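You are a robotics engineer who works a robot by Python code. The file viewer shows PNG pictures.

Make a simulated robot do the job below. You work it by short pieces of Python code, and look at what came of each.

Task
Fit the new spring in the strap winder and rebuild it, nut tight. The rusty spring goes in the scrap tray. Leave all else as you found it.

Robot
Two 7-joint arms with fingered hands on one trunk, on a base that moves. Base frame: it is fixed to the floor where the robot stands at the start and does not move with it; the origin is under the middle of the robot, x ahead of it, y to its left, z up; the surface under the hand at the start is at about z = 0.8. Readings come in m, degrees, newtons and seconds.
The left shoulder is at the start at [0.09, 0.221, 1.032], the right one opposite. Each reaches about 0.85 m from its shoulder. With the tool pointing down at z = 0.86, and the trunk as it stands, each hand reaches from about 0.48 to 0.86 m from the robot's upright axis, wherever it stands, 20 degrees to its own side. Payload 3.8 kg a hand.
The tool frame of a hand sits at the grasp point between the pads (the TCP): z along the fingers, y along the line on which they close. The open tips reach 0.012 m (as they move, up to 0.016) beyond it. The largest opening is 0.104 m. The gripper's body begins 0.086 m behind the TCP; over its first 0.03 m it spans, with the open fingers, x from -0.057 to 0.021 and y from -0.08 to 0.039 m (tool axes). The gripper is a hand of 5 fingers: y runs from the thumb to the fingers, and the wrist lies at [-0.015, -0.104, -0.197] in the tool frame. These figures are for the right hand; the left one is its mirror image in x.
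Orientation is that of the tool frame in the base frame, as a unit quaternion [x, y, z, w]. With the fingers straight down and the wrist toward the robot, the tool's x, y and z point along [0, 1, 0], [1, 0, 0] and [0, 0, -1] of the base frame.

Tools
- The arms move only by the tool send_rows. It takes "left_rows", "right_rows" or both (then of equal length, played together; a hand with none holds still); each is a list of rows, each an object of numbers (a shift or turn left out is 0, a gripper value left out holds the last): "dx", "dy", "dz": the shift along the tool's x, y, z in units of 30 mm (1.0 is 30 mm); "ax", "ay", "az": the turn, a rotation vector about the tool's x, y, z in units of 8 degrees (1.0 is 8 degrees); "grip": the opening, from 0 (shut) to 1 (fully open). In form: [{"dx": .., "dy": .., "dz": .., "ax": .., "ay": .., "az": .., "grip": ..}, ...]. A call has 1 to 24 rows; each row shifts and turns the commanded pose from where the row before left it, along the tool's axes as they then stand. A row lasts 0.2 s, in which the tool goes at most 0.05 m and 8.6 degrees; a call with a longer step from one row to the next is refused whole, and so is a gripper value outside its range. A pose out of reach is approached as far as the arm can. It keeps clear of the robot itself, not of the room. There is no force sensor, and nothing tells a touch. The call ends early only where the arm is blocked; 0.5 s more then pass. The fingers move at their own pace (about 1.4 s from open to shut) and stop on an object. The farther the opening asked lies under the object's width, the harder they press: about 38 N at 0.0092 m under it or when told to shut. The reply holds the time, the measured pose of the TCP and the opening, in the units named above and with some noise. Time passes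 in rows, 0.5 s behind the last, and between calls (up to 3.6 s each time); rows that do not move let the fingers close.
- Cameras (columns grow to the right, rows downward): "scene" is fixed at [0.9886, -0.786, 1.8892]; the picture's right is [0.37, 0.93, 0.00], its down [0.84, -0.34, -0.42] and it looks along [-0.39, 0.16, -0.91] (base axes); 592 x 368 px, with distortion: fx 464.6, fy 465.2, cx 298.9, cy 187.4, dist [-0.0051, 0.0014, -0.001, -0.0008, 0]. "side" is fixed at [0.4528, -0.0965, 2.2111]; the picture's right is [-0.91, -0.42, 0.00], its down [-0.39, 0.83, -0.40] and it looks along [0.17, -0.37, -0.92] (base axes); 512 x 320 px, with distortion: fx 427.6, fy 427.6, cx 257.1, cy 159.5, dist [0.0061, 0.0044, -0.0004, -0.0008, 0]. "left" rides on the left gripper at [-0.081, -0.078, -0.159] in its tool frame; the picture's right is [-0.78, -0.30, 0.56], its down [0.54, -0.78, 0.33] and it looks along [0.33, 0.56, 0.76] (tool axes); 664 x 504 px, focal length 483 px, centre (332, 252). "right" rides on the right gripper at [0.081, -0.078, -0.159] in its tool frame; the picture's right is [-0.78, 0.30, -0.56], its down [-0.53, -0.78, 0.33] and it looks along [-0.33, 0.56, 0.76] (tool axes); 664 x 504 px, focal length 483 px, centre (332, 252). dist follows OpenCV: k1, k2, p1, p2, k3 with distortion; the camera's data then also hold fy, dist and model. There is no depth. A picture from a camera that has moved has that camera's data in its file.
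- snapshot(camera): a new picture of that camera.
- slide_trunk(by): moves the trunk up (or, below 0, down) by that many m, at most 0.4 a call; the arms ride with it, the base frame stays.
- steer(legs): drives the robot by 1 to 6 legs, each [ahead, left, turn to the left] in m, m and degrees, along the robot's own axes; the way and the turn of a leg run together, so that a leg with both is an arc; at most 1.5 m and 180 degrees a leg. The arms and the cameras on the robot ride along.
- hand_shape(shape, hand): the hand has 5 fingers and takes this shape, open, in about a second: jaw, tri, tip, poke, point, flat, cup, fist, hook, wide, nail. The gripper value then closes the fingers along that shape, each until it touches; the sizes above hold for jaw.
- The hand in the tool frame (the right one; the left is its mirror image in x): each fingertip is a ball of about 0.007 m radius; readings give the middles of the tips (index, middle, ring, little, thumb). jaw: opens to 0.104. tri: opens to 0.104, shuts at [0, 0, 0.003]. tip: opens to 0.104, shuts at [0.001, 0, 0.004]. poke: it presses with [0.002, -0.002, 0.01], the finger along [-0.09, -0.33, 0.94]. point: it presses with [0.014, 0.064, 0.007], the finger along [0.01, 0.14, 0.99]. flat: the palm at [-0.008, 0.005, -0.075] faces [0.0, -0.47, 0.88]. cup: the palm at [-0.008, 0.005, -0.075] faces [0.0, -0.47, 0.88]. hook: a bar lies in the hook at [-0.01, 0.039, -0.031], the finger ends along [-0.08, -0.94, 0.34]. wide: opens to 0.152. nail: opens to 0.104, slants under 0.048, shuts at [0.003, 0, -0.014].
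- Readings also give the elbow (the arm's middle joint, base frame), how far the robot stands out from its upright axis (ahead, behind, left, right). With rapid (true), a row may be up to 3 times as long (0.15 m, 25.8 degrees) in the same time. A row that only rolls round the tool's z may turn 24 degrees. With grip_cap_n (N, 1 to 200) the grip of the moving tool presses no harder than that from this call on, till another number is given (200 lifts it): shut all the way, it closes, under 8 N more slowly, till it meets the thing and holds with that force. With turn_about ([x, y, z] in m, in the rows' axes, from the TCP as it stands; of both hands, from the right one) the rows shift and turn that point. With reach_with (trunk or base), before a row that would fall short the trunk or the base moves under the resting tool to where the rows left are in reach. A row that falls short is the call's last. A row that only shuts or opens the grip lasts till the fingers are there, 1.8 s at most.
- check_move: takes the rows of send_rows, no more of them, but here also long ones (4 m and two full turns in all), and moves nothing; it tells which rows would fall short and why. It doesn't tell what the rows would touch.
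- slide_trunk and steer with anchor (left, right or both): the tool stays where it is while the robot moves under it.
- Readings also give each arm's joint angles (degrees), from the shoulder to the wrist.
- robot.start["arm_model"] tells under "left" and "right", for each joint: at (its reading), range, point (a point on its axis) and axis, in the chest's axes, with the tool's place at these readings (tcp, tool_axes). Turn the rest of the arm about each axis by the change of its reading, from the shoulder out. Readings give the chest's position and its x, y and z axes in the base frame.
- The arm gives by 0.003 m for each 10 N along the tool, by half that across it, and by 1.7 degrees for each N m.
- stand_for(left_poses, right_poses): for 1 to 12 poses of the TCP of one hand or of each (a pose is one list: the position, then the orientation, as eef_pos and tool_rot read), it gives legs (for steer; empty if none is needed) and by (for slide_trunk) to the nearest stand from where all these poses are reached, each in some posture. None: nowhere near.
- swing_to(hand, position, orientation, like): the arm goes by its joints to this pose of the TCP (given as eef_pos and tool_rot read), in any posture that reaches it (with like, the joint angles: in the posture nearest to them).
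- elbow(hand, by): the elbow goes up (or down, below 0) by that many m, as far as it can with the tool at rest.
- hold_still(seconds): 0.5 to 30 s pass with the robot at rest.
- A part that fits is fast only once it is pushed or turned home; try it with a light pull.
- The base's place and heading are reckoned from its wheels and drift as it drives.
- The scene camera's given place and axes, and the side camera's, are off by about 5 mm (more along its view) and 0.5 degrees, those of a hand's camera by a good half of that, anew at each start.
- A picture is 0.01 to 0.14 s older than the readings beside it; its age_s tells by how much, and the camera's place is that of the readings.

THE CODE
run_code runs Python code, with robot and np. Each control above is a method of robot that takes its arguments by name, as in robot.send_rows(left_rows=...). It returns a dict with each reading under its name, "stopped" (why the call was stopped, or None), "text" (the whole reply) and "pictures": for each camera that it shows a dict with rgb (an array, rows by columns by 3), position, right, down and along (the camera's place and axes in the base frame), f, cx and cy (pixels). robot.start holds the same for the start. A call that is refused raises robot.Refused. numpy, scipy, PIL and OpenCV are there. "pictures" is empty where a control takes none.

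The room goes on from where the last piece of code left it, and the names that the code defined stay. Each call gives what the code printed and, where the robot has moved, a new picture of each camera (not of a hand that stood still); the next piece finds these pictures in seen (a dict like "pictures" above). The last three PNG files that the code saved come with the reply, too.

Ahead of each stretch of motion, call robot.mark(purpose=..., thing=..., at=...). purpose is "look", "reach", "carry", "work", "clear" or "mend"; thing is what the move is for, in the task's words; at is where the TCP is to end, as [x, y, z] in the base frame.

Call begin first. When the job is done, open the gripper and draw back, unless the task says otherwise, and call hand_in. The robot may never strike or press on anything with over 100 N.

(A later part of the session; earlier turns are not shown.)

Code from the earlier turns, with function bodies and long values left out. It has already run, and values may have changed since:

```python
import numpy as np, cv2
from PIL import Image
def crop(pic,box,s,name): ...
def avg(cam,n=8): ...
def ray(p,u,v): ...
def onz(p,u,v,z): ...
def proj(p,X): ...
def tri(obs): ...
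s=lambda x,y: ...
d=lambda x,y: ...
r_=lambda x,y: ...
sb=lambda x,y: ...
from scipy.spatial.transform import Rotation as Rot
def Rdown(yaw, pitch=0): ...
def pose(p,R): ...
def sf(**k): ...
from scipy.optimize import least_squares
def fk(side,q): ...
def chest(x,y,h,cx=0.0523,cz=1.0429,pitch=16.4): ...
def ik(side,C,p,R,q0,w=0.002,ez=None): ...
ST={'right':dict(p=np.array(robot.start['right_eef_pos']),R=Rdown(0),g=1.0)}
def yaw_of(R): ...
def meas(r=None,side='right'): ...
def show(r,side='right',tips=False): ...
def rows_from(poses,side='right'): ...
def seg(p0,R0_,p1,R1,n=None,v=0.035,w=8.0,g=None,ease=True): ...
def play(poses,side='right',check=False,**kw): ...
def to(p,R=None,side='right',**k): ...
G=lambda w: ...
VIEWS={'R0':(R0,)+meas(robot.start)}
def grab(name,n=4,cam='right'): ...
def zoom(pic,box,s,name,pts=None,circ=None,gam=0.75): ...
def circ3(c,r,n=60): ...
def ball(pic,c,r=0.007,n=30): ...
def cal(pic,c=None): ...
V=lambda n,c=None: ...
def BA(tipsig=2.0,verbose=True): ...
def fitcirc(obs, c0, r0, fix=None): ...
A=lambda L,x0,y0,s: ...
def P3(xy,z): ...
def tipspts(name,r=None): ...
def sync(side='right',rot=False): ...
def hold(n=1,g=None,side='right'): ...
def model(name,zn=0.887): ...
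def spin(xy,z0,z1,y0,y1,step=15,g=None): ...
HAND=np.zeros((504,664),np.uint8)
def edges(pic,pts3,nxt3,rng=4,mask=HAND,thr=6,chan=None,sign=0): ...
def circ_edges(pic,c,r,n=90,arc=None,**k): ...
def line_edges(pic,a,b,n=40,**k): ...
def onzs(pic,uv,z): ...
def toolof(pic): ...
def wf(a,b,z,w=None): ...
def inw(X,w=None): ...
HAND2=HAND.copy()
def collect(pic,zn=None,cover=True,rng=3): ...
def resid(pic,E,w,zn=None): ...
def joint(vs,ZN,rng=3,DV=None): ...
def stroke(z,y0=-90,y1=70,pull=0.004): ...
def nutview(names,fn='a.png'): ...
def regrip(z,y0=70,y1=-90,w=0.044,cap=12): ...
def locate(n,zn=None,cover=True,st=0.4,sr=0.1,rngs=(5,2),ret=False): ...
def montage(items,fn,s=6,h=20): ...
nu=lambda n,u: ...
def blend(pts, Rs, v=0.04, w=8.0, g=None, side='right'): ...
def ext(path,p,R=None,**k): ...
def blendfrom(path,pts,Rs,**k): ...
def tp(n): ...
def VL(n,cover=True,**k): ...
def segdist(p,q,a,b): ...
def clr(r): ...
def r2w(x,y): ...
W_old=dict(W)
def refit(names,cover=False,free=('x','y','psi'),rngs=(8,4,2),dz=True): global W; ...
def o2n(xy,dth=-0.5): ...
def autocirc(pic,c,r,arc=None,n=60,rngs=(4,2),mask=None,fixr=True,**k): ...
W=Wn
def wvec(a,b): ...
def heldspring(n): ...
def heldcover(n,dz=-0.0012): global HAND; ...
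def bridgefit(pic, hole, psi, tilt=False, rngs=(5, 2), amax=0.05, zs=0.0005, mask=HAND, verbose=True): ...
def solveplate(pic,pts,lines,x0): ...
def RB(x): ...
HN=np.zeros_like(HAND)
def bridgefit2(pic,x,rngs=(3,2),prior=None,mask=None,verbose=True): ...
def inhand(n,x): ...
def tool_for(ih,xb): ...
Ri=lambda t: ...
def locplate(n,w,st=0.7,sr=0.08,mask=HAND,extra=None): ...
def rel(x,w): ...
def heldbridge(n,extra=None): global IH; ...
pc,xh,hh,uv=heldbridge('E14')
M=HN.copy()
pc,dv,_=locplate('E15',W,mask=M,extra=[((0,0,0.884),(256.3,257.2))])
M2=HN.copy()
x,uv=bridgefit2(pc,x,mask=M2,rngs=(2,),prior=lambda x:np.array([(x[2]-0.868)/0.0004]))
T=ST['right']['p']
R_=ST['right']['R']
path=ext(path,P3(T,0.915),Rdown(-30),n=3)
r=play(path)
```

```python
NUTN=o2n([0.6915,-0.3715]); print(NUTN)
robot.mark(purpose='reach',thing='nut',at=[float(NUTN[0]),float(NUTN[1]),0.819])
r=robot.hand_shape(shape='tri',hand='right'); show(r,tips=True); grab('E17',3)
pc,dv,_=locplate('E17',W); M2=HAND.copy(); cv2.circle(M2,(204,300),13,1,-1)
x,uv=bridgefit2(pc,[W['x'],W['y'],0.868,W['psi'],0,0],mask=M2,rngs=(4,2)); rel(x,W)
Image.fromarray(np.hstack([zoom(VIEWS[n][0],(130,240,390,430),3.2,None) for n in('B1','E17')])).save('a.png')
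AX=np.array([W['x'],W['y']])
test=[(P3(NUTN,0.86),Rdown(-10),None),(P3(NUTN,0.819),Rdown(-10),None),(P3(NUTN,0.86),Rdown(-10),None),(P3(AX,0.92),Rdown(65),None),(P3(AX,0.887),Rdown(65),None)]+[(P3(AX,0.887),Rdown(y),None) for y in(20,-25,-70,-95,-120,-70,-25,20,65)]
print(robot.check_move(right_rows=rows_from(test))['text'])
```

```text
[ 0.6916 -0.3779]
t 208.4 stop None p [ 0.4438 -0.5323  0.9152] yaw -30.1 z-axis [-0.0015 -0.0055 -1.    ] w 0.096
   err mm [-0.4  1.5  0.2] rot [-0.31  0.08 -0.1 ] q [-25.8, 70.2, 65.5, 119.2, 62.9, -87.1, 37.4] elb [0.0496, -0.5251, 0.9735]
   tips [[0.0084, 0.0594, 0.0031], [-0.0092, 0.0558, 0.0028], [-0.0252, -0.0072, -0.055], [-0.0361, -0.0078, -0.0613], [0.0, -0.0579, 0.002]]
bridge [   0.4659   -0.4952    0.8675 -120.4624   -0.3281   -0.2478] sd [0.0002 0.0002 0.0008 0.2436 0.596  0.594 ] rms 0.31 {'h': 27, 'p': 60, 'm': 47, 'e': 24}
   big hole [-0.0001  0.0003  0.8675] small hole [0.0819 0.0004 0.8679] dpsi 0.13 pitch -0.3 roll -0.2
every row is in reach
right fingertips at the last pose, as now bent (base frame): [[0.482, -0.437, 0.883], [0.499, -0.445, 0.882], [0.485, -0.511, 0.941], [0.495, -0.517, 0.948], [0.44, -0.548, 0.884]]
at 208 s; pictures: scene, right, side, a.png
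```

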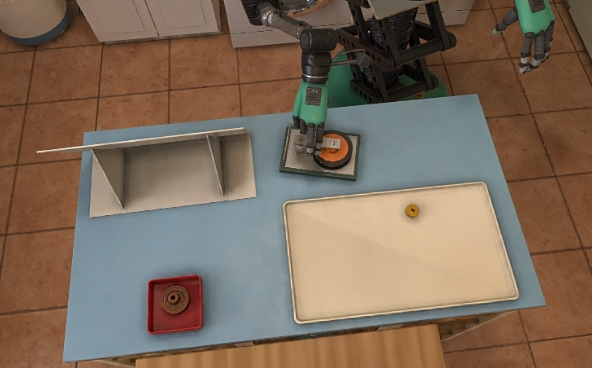

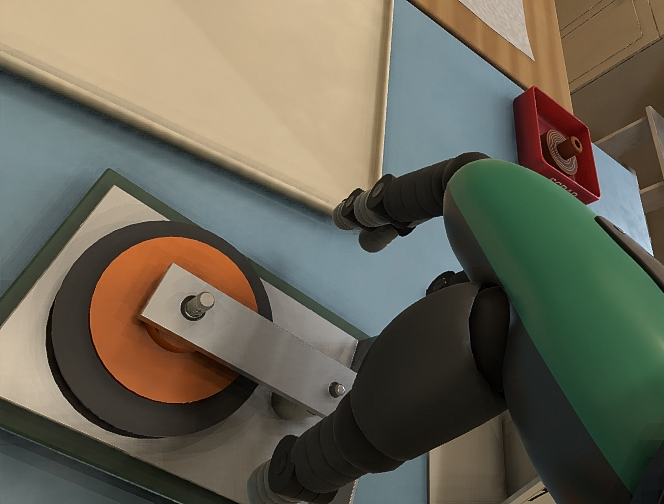

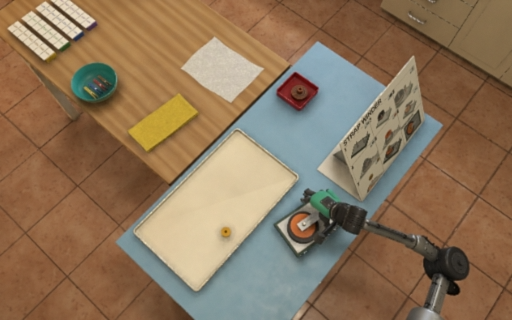

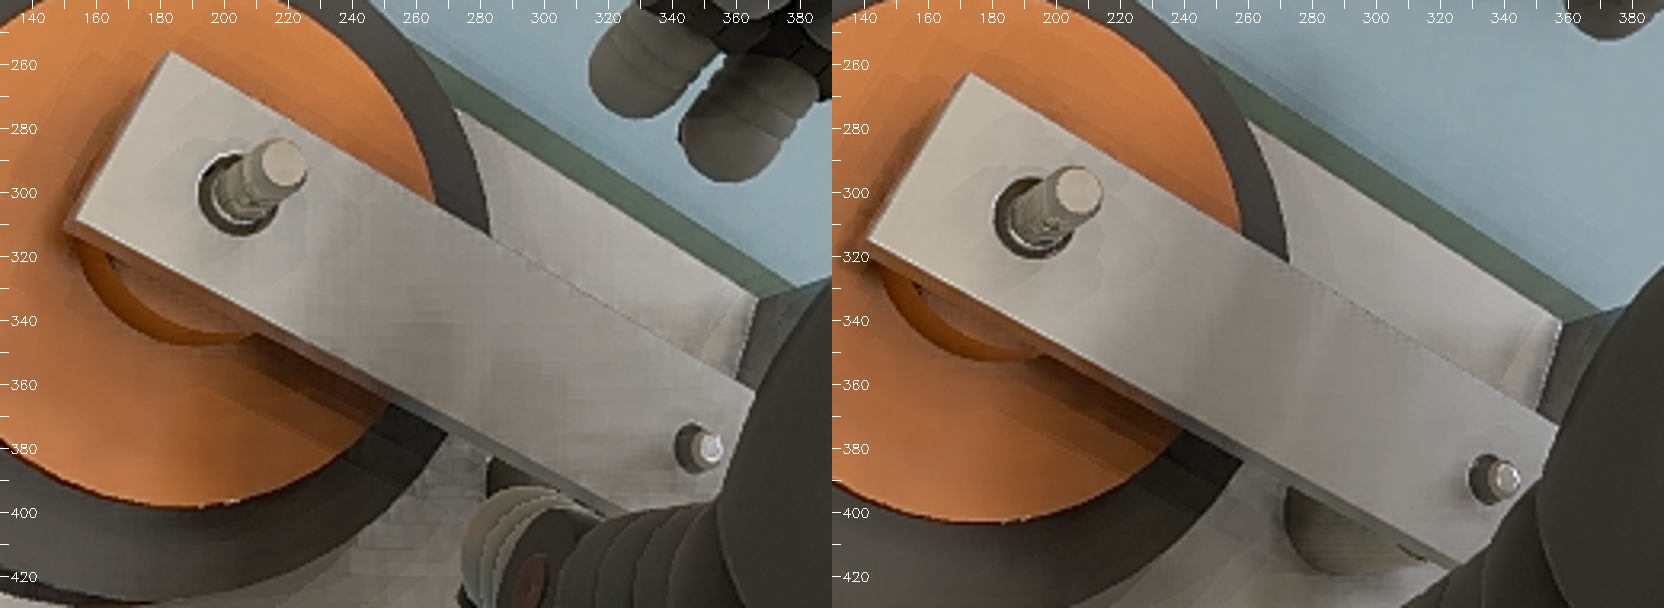

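```python
ST['right']['R']=Rot.from_rotvec(np.radians([-0.2,0.05,0])).as_matrix()@ST['right']['R']
p0=ST['right']['p'][:2]; dl=NUTN-p0
path=blend([P3(p0+dl*0.5,0.912),P3(p0+dl*0.9,0.882),P3(NUTN,0.865)],[Rdown(-20),Rdown(-12),Rdown(-10)],v=0.04,g=G(0.048))
path=ext(path,P3(NUTN,0.85),n=2)
r=play(path); grab('F1',2); print(toolof(VIEWS['F1'][0]))
zoom(VIEWS['F1'][0],(200,240,390,440),4.5,'a.png')
```

```text
t 211.0 stop None p [ 0.6908 -0.377   0.852 ] yaw -10.0 z-axis [ 0.0002  0.0028 -1.    ] w 0.0483
   err mm [-0.8  0.9  2. ] rot [ 0.16 -0.01  0.02] q [-47.9, 126.8, 53.9, 80.3, 83.6, -48.1, 42.1] elb [0.271, -0.4631, 1.1065]
(array([ 0.6913, -0.3774,  0.8528]), array([[ 0.1731,  0.9849,  0.0008],
       [ 0.9849, -0.1731,  0.0002],
       [ 0.0003,  0.0008, -1.    ]]))
at 211 s; pictures: scene, right, side, a.png
```

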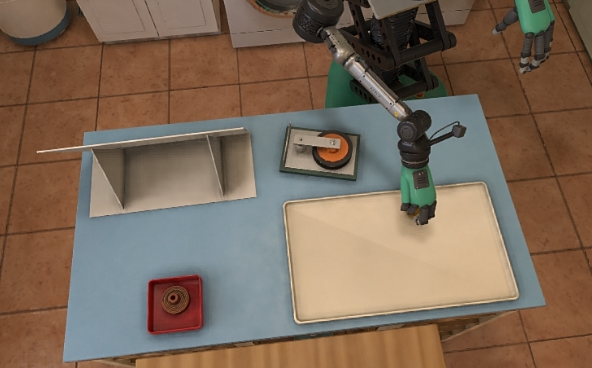

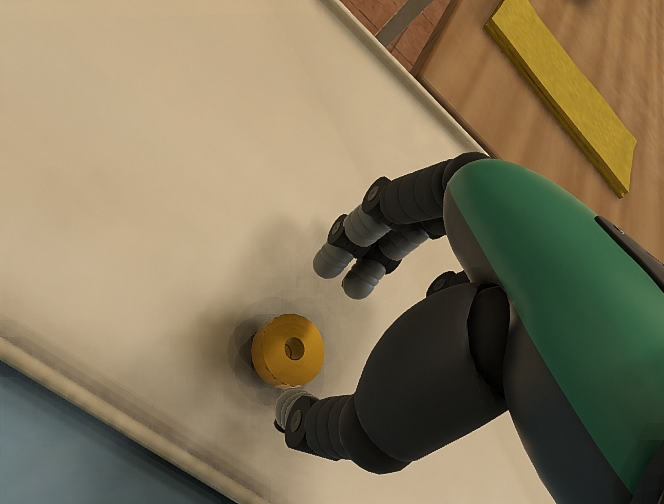

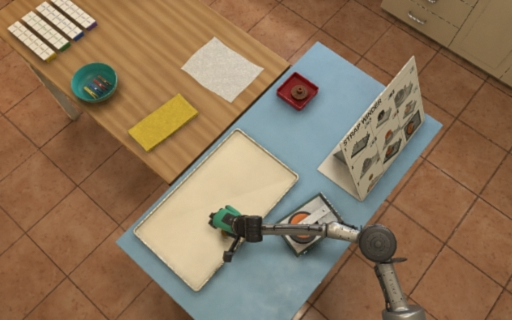

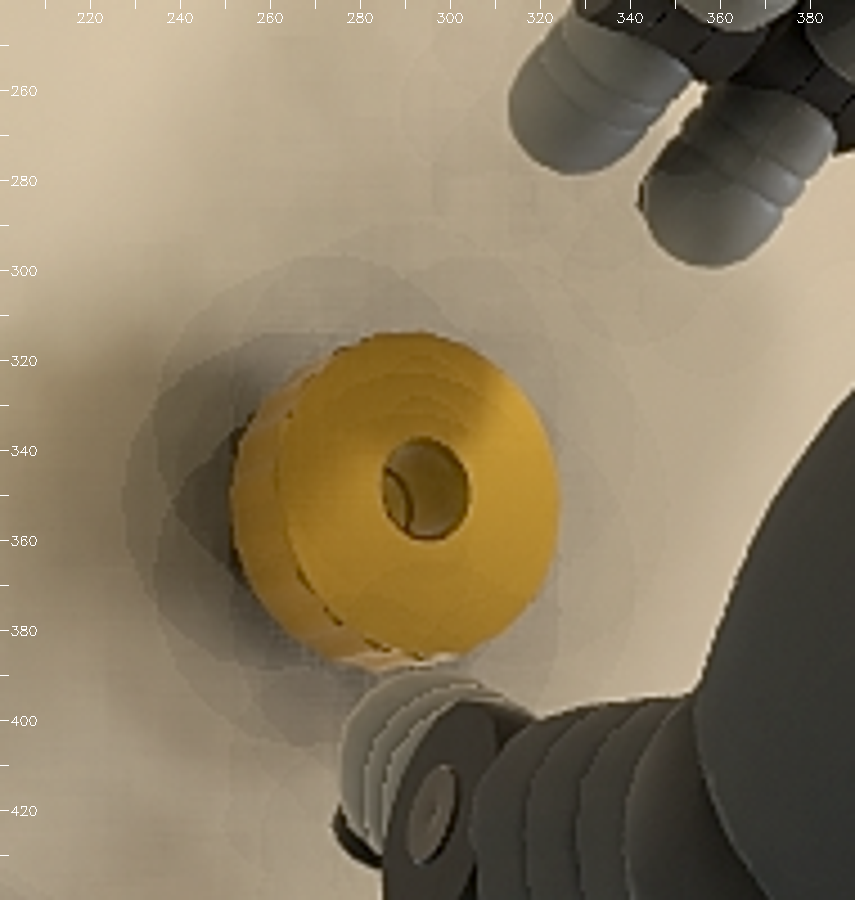

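```python
f1=V('F1'); c=autocirc(f1,onz(f1,294.6,348.5,0.8212),0.0052,fixr=False,rngs=(2,2)); print(c[:3])
NUTN=c[0][:2]; T=P3(NUTN+[0.0008,-0.0005],0.8187)
r=play(to(T,n=4,g=G(0.044))); grab('F2',2); print(tp('F2'))
f2=V('F2'); print(proj(f2,c[0]), proj(cal(V('R19')),wf(0,0,0.8953,W_old)))
off=c[0][:2]-tp('F2')[:2]; print(off)
if np.linalg.norm(off)<0.004:
    T2=T+np.array([*(0.6*off),0])
    r=play([(T2,Rdown(-10),None),(T2,Rdown(-10),0.0),(T2,Rdown(-10),None),(T2,Rdown(-10),None)],grip_cap_n=12); print(r['right_fingertips']); grab('F3',2); print(tp('F3'))
    nutview(['N2','F2','F3'])
```

```text
(array([ 0.6917, -0.3803,  0.8212]), np.float64(0.005210450979917652), 0.03)
t 212.2 stop None p [ 0.6927 -0.3789  0.8193] yaw -10.0 z-axis [ 0.0015  0.0013 -1.    ] w 0.0437
   err mm [0.2 1.9 0.6] rot [ 0.07 -0.09  0.02] q [-51.0, 127.5, 52.4, 79.5, 81.9, -44.3, 44.0] elb [0.2771, -0.457, 1.0952]
[ 0.6924 -0.3791  0.8195]
[[332.1382 335.2021]] [[330.2378 323.9029]]
[-0.0007 -0.0012]
t 214.1 stop None p [ 0.6917 -0.3798  0.8186] yaw -10.0 z-axis [ 0.0015  0.0013 -1.    ] w 0.0251
   err mm [-0.4  1.7 -0.1] rot [ 0.07 -0.09  0.02] q [-51.0, 127.4, 52.4, 79.5, 81.9, -44.2, 43.9] elb [0.2771, -0.457, 1.0952]
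[[0.0083, 0.0166, 0.0039], [-0.0086, 0.0174, 0.0034], [-0.0251, -0.007, -0.0599], [-0.0358, -0.0072, -0.065], [-0.0001, -0.0231, 0.003]]
[ 0.6916 -0.3796  0.8197]
at 214 s; pictures: scene, right, side, a.png
```

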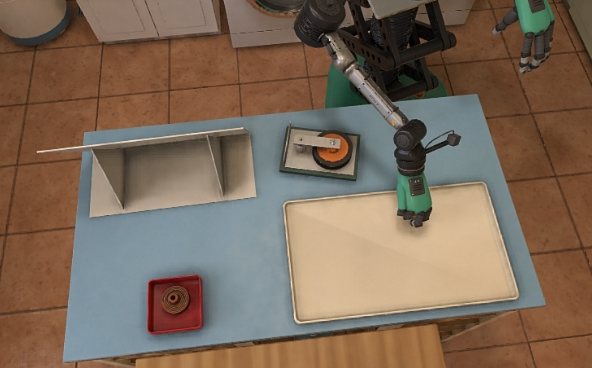

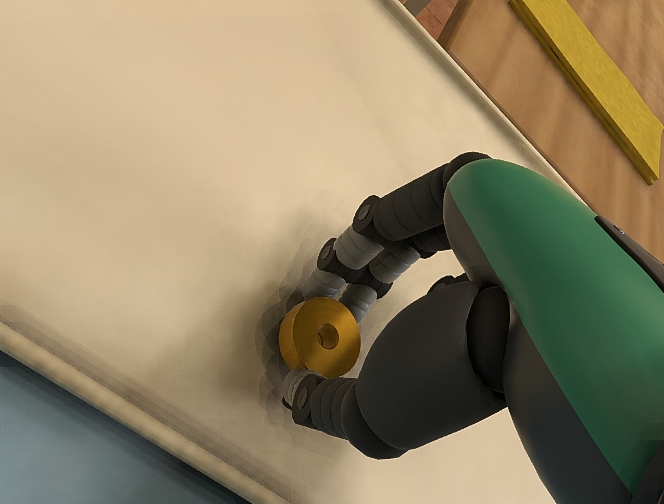

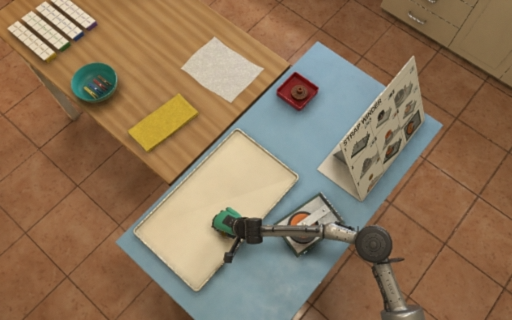

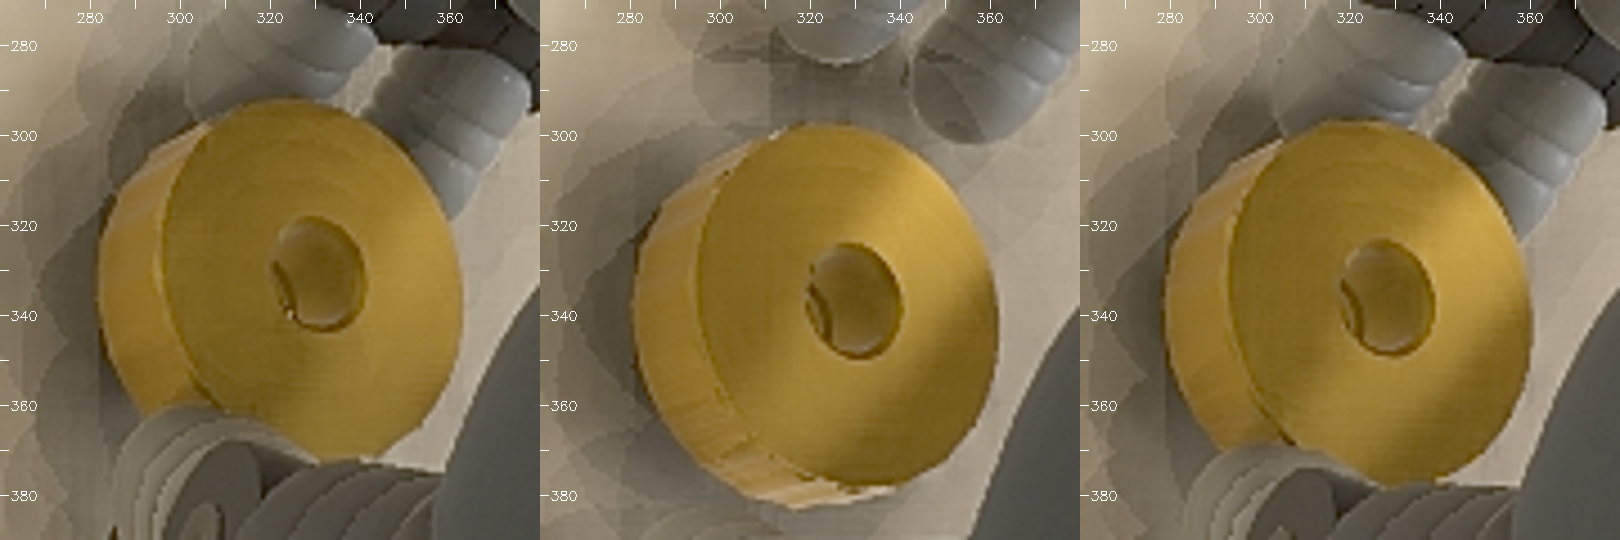

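```python
robot.mark(purpose='carry',thing='nut',at=[float(AX[0]),float(AX[1]),0.889])
T=ST['right']['p']; tg=AX+0.001*np.array([np.cos(np.radians(68)),np.sin(np.radians(68))]); dl=tg-T[:2]
path=seg(T,Rdown(-10),T+[0,0,0.03],Rdown(-10),n=3)
path=blendfrom(path,[P3(T[:2]+dl*0.15,0.89),P3(T[:2]+dl*0.5,0.922),P3(T[:2]+dl*0.9,0.927),P3(tg,0.92)],[Rdown(2),Rdown(28),Rdown(58),Rdown(68)],v=0.035,w=7.5)
path=ext(path,P3(tg,0.906),n=3); print(len(path))
rr=play(path,check=True)
if 'every row' in rr['text']:
    r=play(path); print(r['right_fingertips']); grab('F4',3); print(toolof(VIEWS['F4'][0]))
    zoom(VIEWS['F4'][0],(0,170,420,504),2.8,'a.png')
```

```text
18
every row is in reach
right fingertips at the last pose, as now bent (base frame): [[0.465, -0.475, 0.902], [0.48, -0.481, 0.902], [0.486, -0.509, 0.965], [0.496, -0.515, 0.971], [0.457, -0.515, 0.903]]
t 218.1 stop None p [ 0.4665 -0.494   0.9043] yaw 68.1 z-axis [ 0.0035 -0.0027 -1.    ] w 0.025
   err mm [ 0.5  0.2 -1.7] rot [-0.16 -0.2   0.1 ] q [-34.0, 90.7, 61.2, 83.5, 124.4, -89.1, -70.8] elb [0.12, -0.5343, 1.0403]
[[0.0086, 0.0173, 0.0046], [-0.0076, 0.0168, 0.0041], [-0.025, -0.0041, -0.0663], [-0.0374, -0.0056, -0.0712], [-0.0005, -0.0211, 0.0025]]
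(array([ 0.4686, -0.4939,  0.9054]), array([[-0.9281,  0.3723,  0.0045],
       [ 0.3723,  0.9281, -0.0026],
       [-0.0051, -0.0008, -1.    ]]))
at 218 s; pictures: scene, right, side, a.png
```

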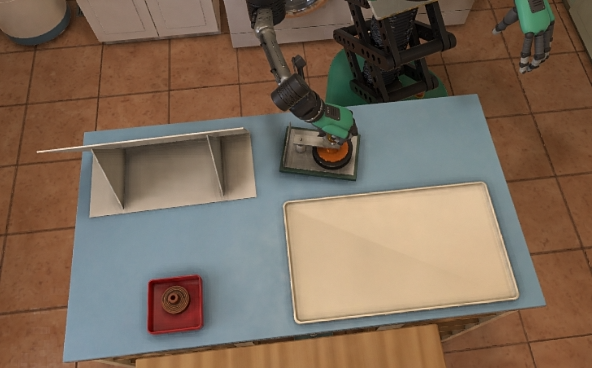

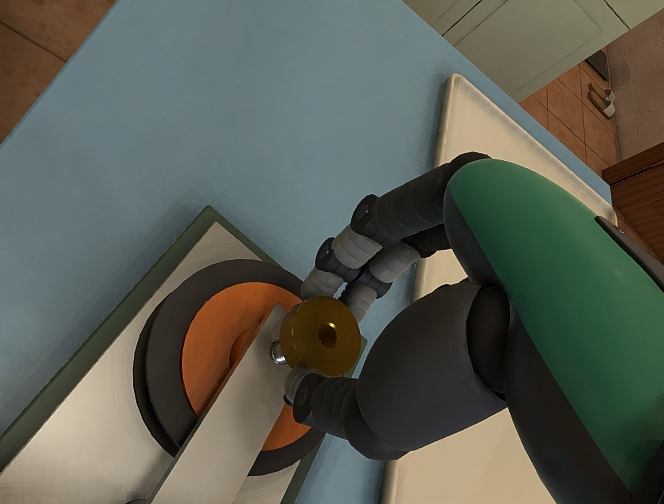

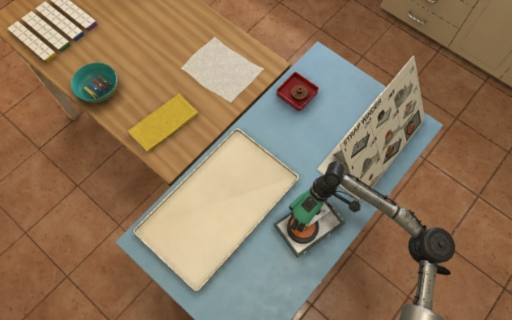

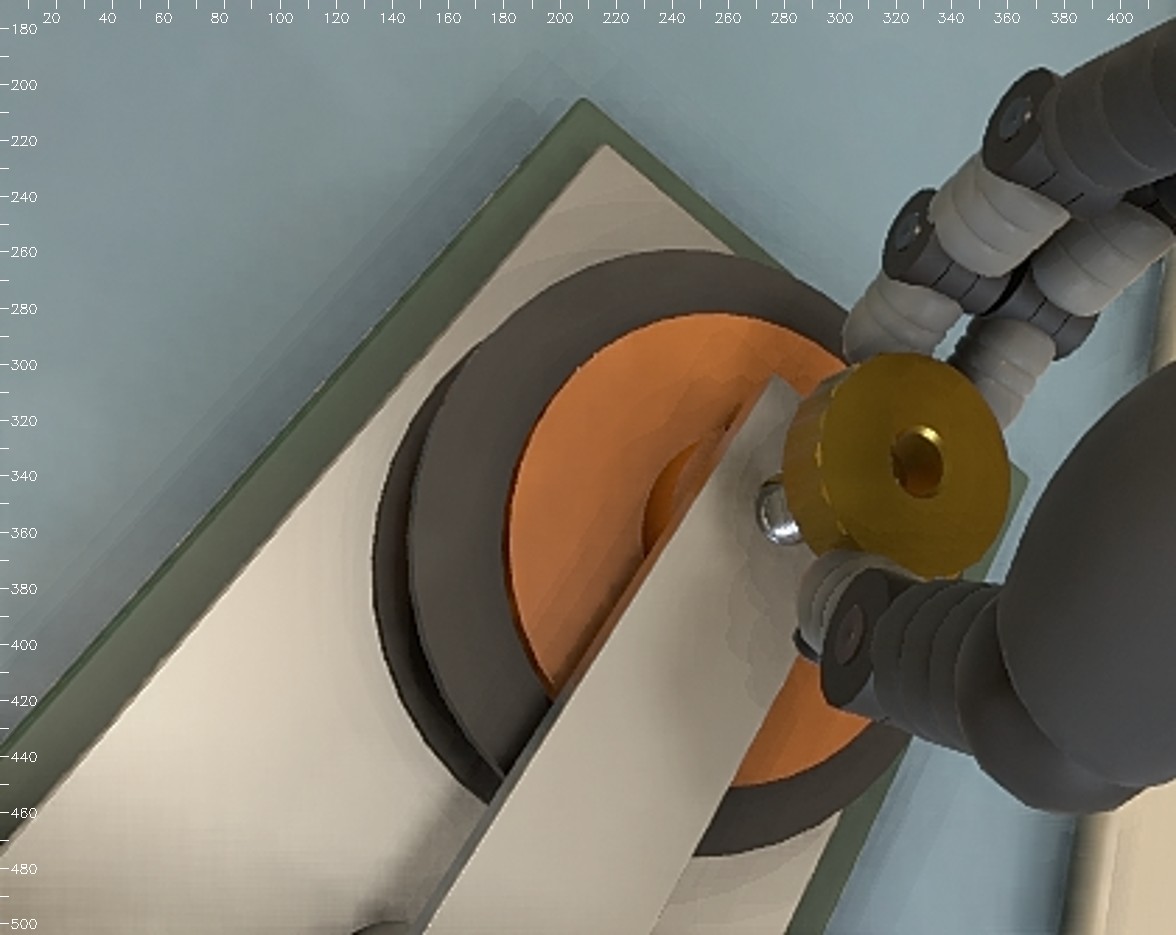

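```python
def heldnut(n,dz,w=None,z=None):
    w=w or W; pc,dv,_=locplate(n,w)
    zt=z or (tp(n)[2]+(pc['position']-V(n)['position'])[2]+dz)
    c=autocirc(pc,onz(pc,328.5,334,zt),0.0160,rngs=(5,2),mask=HAND2,thr=12,chan=np.array([0,0.7,-0.7]))
    print(n,'tool',inw(tp(n),w)[0],'nut',inw(c[0],w)[0],c[2],len(c[3]),'px',proj(pc,c[0])[0],'dv',np.round(dv,2)); return pc,c
heldnut('R19',0.0029,W_old); heldnut('R18',0,W_old,z=0.8902); heldnut('R16',0,W_old,z=0.8888); heldnut('R11',0,W_old,z=0.8866)
pc,c=heldnut('F4',0.0015)
f3=V('F3'); c3=autocirc(f3,onz(f3,328.5,335,0.8212),0.0160,rngs=(5,2),mask=HAND2,thr=12,chan=np.array([0,0.7,-0.7])); print(proj(f3,c3[0]))
zoom(VIEWS['F4'][0],(240,270,390,400),7,'a.png',np.vstack([c[3],proj(pc,circ3(wf(0,0,0.868),0.0058,30))]))
```

```text
R19 tool [-0.0011  0.0013  0.8924] nut [-0.0005  0.0001  0.8947] 0.05 32 px [330.4045 332.1113] dv [-0.85 -0.28  0.22 -0.03 -0.01  0.1 ]
R18 tool [-0.0004  0.0017  0.8886] nut [-0.0001  0.0001  0.8902] 0.09 31 px [328.5649 331.3769] dv [-0.74 -0.58 -0.26 -0.07  0.02  0.16]
R16 tool [-0.0015  0.0007  0.8881] nut [-0.0001  0.      0.8888] 0.09 31 px [327.4969 333.2126] dv [-0.65  0.12 -0.3  -0.12  0.03  0.14]
R11 tool [-0.0007  0.001   0.885 ] nut [-0.0003 -0.      0.8866] 0.06 30 px [327.6983 332.3589] dv [-0.09 -0.47 -0.61 -0.06  0.04  0.11]
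F4 tool [-0.0025  0.0019  0.9054] nut [-0.0009  0.0002  0.9067] 0.1 31 px [328.4852 335.2388] dv [-1.25 -0.65 -0.45  0.02 -0.08  0.03]
[[328.3197 335.8864]]
at 218 s; pictures: a.png
```

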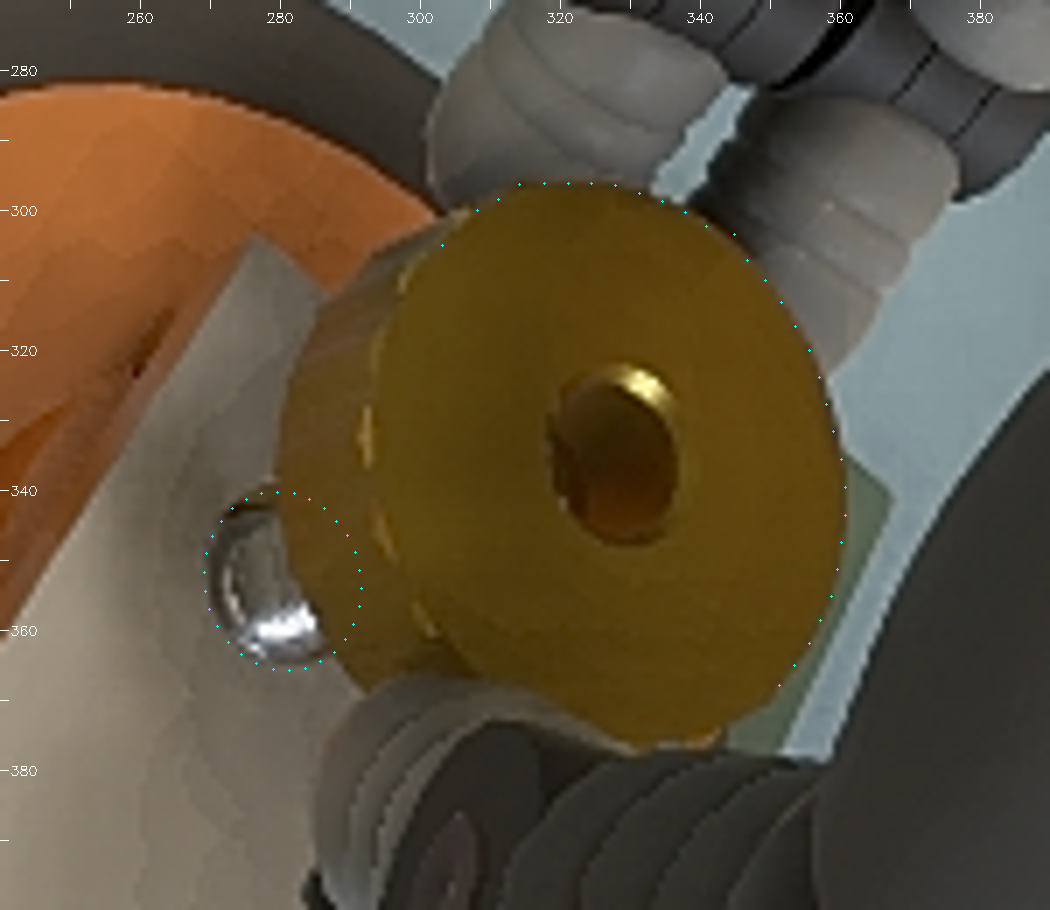

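```python
T=ST['right']['p']+wvec(0.0005,-0.0002)
r=play(to(P3(T,0.8875),n=6)); print(r['right_fingertips']); grab('F5',3)
pc,c=heldnut('F5',0.0015)
nutview(['R18','F4','F5'])
```

```text
t 219.6 stop None p [ 0.4653 -0.495   0.8885] yaw 68.1 z-axis [ 0.0039 -0.0008 -1.    ] w 0.0248
   err mm [-0.3 -0.5  1. ] rot [-0.04 -0.22  0.1 ] q [-34.8, 89.7, 59.8, 84.3, 124.3, -87.2, -72.1] elb [0.1198, -0.5353, 1.0341]
[[0.0088, 0.0161, 0.004], [-0.0093, 0.0174, 0.0041], [-0.025, -0.0041, -0.0663], [-0.0374, -0.0056, -0.0712], [-0.0017, -0.0218, 0.0035]]
F5 tool [-0.0015 -0.0001  0.8879] nut [-0.0005  0.0005  0.8893] 0.06 29 px [330.2524 335.5407] dv [-0.18  0.04 -0.04 -0.02 -0.    0.03]
at 220 s; pictures: scene, right, side, a.png
```

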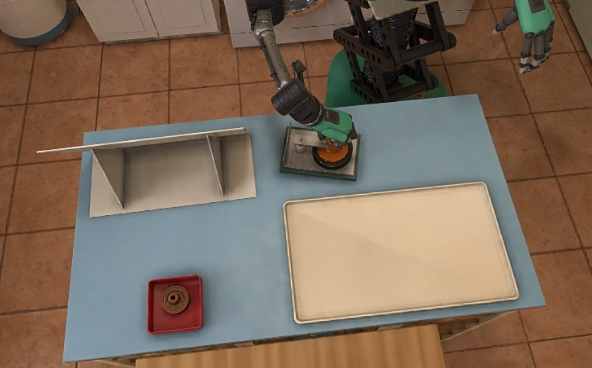

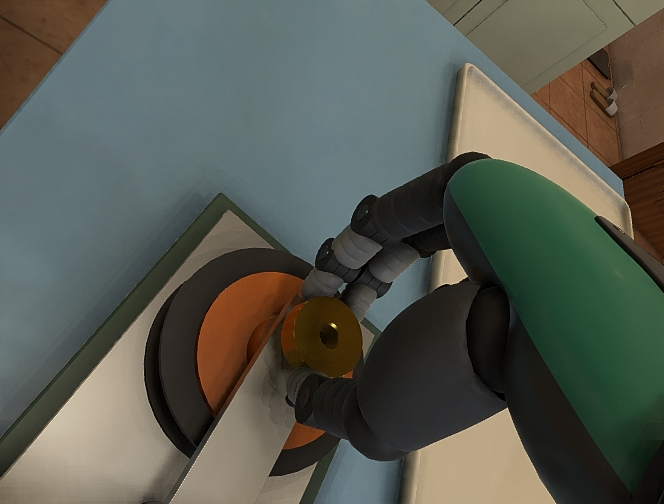

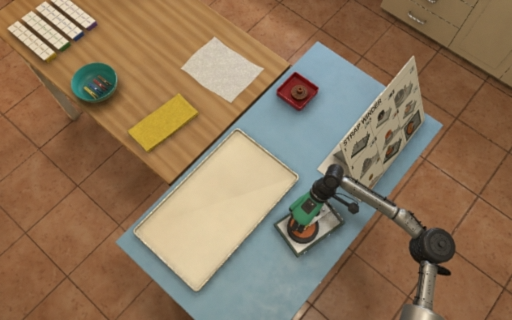

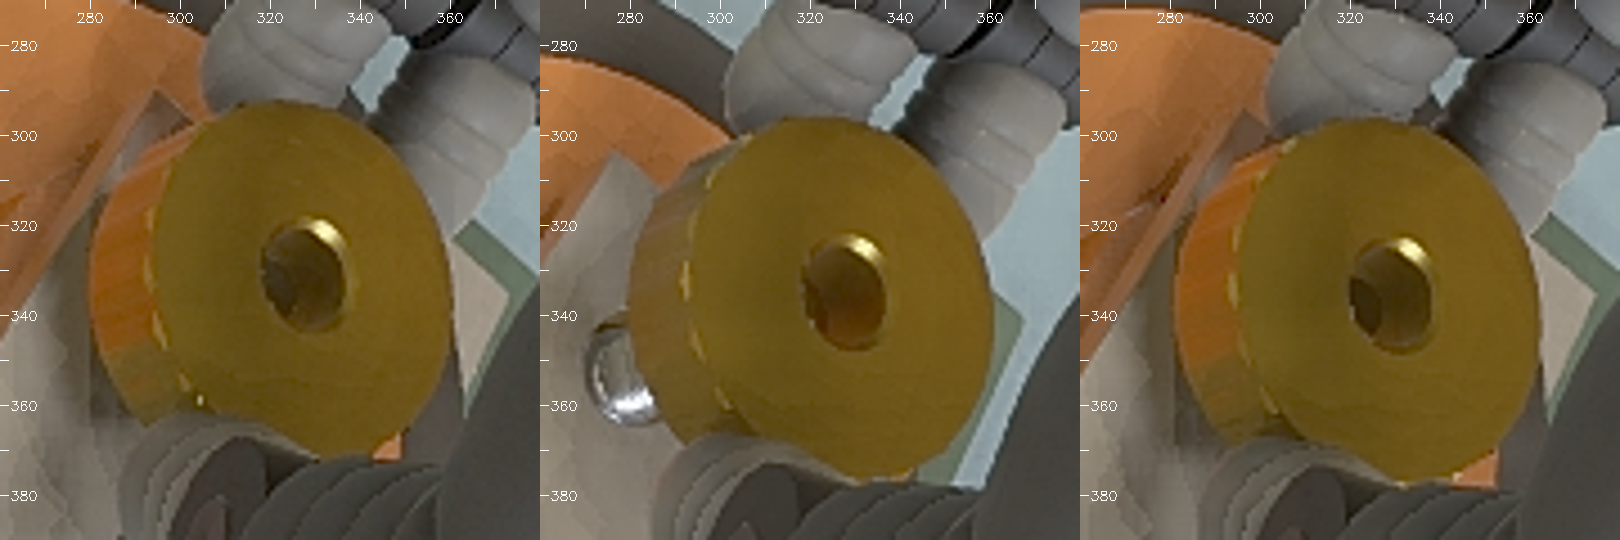

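```python
robot.mark(purpose='work',thing='nut',at=[float(AX[0]),float(AX[1]),0.885])
AXC=AX+np.array([-0.0002,-0.0003])
z=0.8868
path=to(P3(AXC,z),Rdown(62),n=1)+spin(AXC,z,z,62,-118,step=15)
r=play(path); print(r['right_fingertips']); grab('F6',2)
def nutz(n,z0):
    pc,dv,_=locplate(n,W); z=z0
    for rng in(4,2):
        uv=circ_edges(pc,wf(0,0,z),W['rn'],n=60,rng=rng,mask=HAND2,thr=12,chan=np.array([0,0.7,-0.7]))
        q=least_squares(lambda x:(np.hypot(*inw(onzs(pc,uv,x[0]))[:,:2].T)-W['rn'])*1000,[z],x_scale=0.001,loss='soft_l1',f_scale=0.2); z=q.x[0]
    return round(float(z),4)
Wn=W; W=W_old; print('old',[nutz(n,z) for n,z in(('R2',.885),('R3',.885),('R9',.886),('R11',.8866),('R13',.8875),('R16',.889),('R18',.890))]); W=Wn
print('F5',nutz('F5',0.890),'F6',nutz('F6',0.8895),inw(tp('F6')))
nutview(['F5','F6'])
```

```text
t 222.8 stop None p [ 0.4654 -0.4957  0.8873] yaw -118.0 z-axis [ 0.0044  0.001  -1.    ] w 0.0247
   err mm [-0.  -0.3  0.5] rot [ 0.06 -0.25 -0.02] q [-30.0, 109.5, 46.8, 101.2, 79.2, -115.2, 138.7] elb [0.1904, -0.5119, 1.1]
[[0.0083, 0.018, 0.0041], [-0.01, 0.0177, 0.0027], [-0.025, -0.0041, -0.0663], [-0.0374, -0.0056, -0.0712], [0.0007, -0.0205, 0.0028]]
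old [0.885, 0.8848, 0.8858, 0.8867, 0.8875, 0.8887, 0.8901]
F5 0.8899 F6 0.8903 [[ 0.0016 -0.0006  0.8877]]
at 223 s; pictures: scene, right, side, a.png
```

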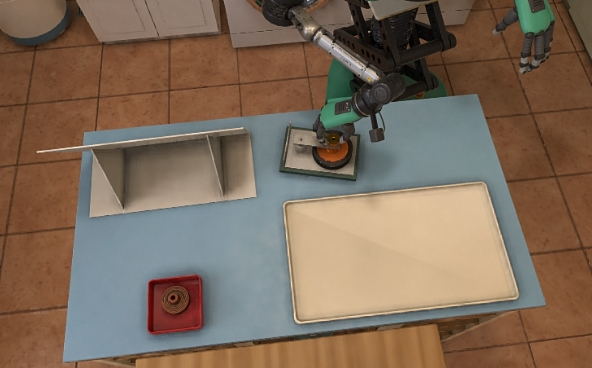

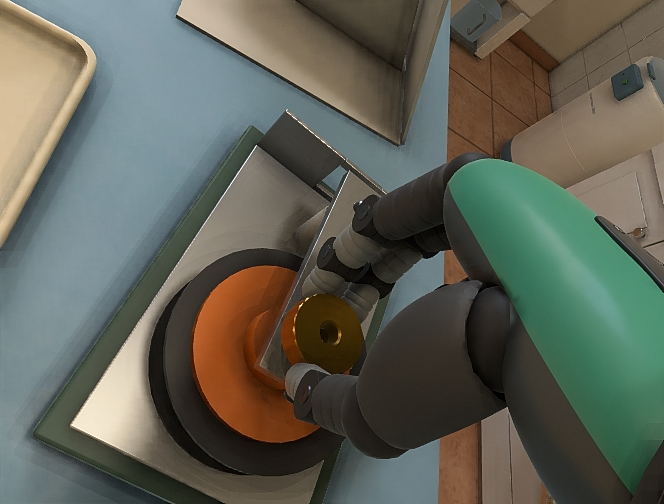

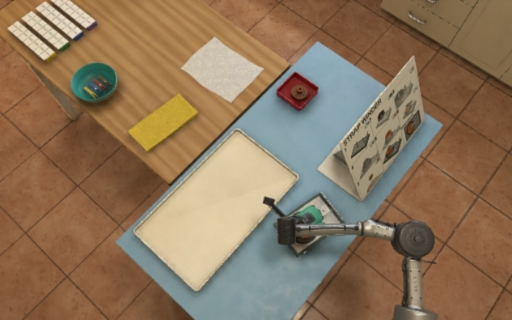

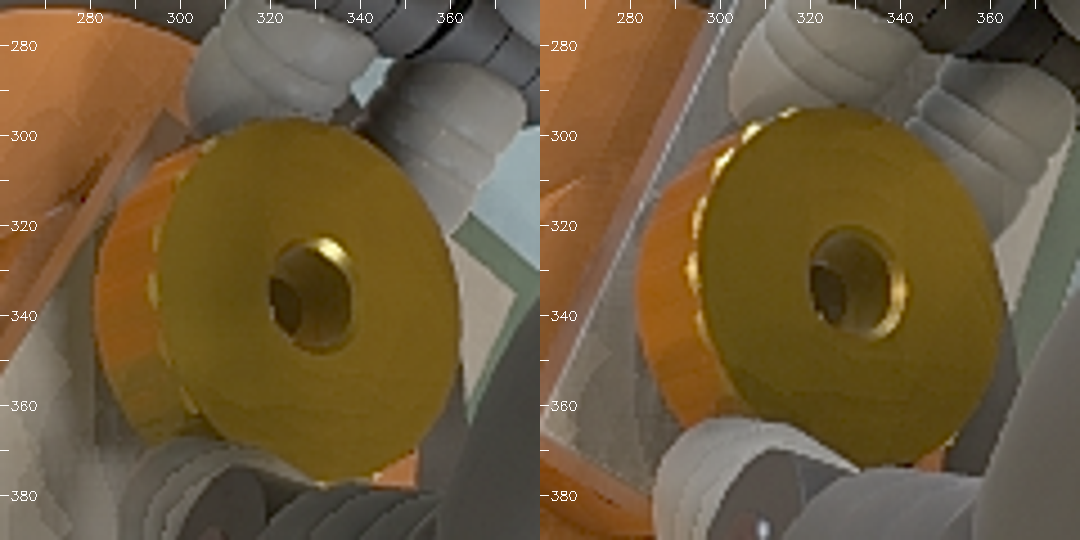

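```python
YA,YE=68,-108
def regrip_cw(z,cap=12,y1=YA):
    p=ST['right']['p']; y0=yaw_of(ST['right']['R'])
    path=hold(1,G(0.044))+seg(p,Rdown(y0),P3(AXC,z),Rdown(y0+8),n=1)+spin(AXC,z,z,y0+8,y1,step=22)
    path+=[(P3(AXC,z),path[-1][1],0.0),(P3(AXC,z),path[-1][1],None)]
    r=play(path,grip_cap_n=cap); print('   ',r['right_fingertips'][:2],r['right_fingertips'][4]); return r
def stroke_cw(z,y0=YA,y1=YE,step=18):
    path=seg(P3(AXC,z),Rdown(y0),P3(AXC,z-0.0006),Rdown(y0-8),n=1)+spin(AXC,z-0.0006,z-0.0006,y0-8,y1,step=step)
    r=play(path); print('   ',r['right_fingertips'][:2],r['right_fingertips'][4]); return r
zn=0.8896; k=1
for i in range(2):
    z=zn-0.0025; regrip_cw(z); n='G%d'%k; grab(n,2); zm=nutz(n,zn); print(n,'nut',zm,inw(tp(n)))
    stroke_cw(z); grab('H%d'%k,2); print('   end',nutz('H%d'%k,zm-0.0006)); zn=zm-0.0006; k+=1
nutview(['F5','G1','G2']); nutview(['F6','H1','H2'],'b.png')
```

```text
t 227.9 stop None p [ 0.4644 -0.4944  0.8862] yaw 67.6 z-axis [ 0.  0. -1.] w 0.0243
   err mm [-1.   1.  -0.9] rot [ 0.    0.   -0.37] q [-6.3, 89.4, 31.1, 84.5, 123.9, -87.0, -71.8] elb [0.1193, -0.5323, 1.0356]
    [[0.0081, 0.017, 0.0042], [-0.0079, 0.018, 0.0039]] [0.0003, -0.0235, 0.0031]
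G1 nut 0.8895 [[-0.0013 -0.001   0.8869]]
t 230.8 stop None p [ 0.4655 -0.4972  0.8865] yaw -108.2 z-axis [ 0.0135 -0.0042 -0.9999] w 0.0226
   err mm [ 0.1 -1.8  0. ] rot [-0.24 -0.77 -0.19] q [-21.8, 109.2, 36.2, 105.6, 76.6, -108.6, 132.1] elb [0.1771, -0.5109, 1.1115]
    [[0.0081, 0.017, 0.0042], [-0.0092, 0.0178, 0.0044]] [0.0007, -0.0207, 0.0035]
   end 0.8897
t 235.7 stop None p [ 0.4659 -0.4943  0.887 ] yaw 67.7 z-axis [-0.0023 -0.0016 -1.    ] w 0.0257
   err mm [0.5 1.1 0.6] rot [-0.09  0.13 -0.26] q [10.8, 90.1, 12.3, 84.0, 124.6, -86.2, -72.5] elb [0.1195, -0.5341, 1.0421]
    [[0.0081, 0.017, 0.0042], [-0.0089, 0.0183, 0.0037]] [0.0002, -0.0217, 0.0034]
G2 nut 0.8888 [[ 0.0002 -0.0005  0.8848]]
t 238.5 stop None p [ 0.4661 -0.4966  0.8859] yaw -108.1 z-axis [ 0.0047 -0.0088 -1.    ] w 0.0238
   err mm [ 0.7 -1.2  0.1] rot [-0.51 -0.27 -0.06] q [-14.4, 113.5, 26.7, 105.8, 80.8, -104.9, 132.7] elb [0.1739, -0.505, 1.1358]
    [[0.009, 0.0175, 0.005], [-0.0103, 0.0184, 0.0045]] [0.001, -0.022, 0.004]
   end 0.8893
at 239 s; pictures: scene, right, side, a.png, b.png
```

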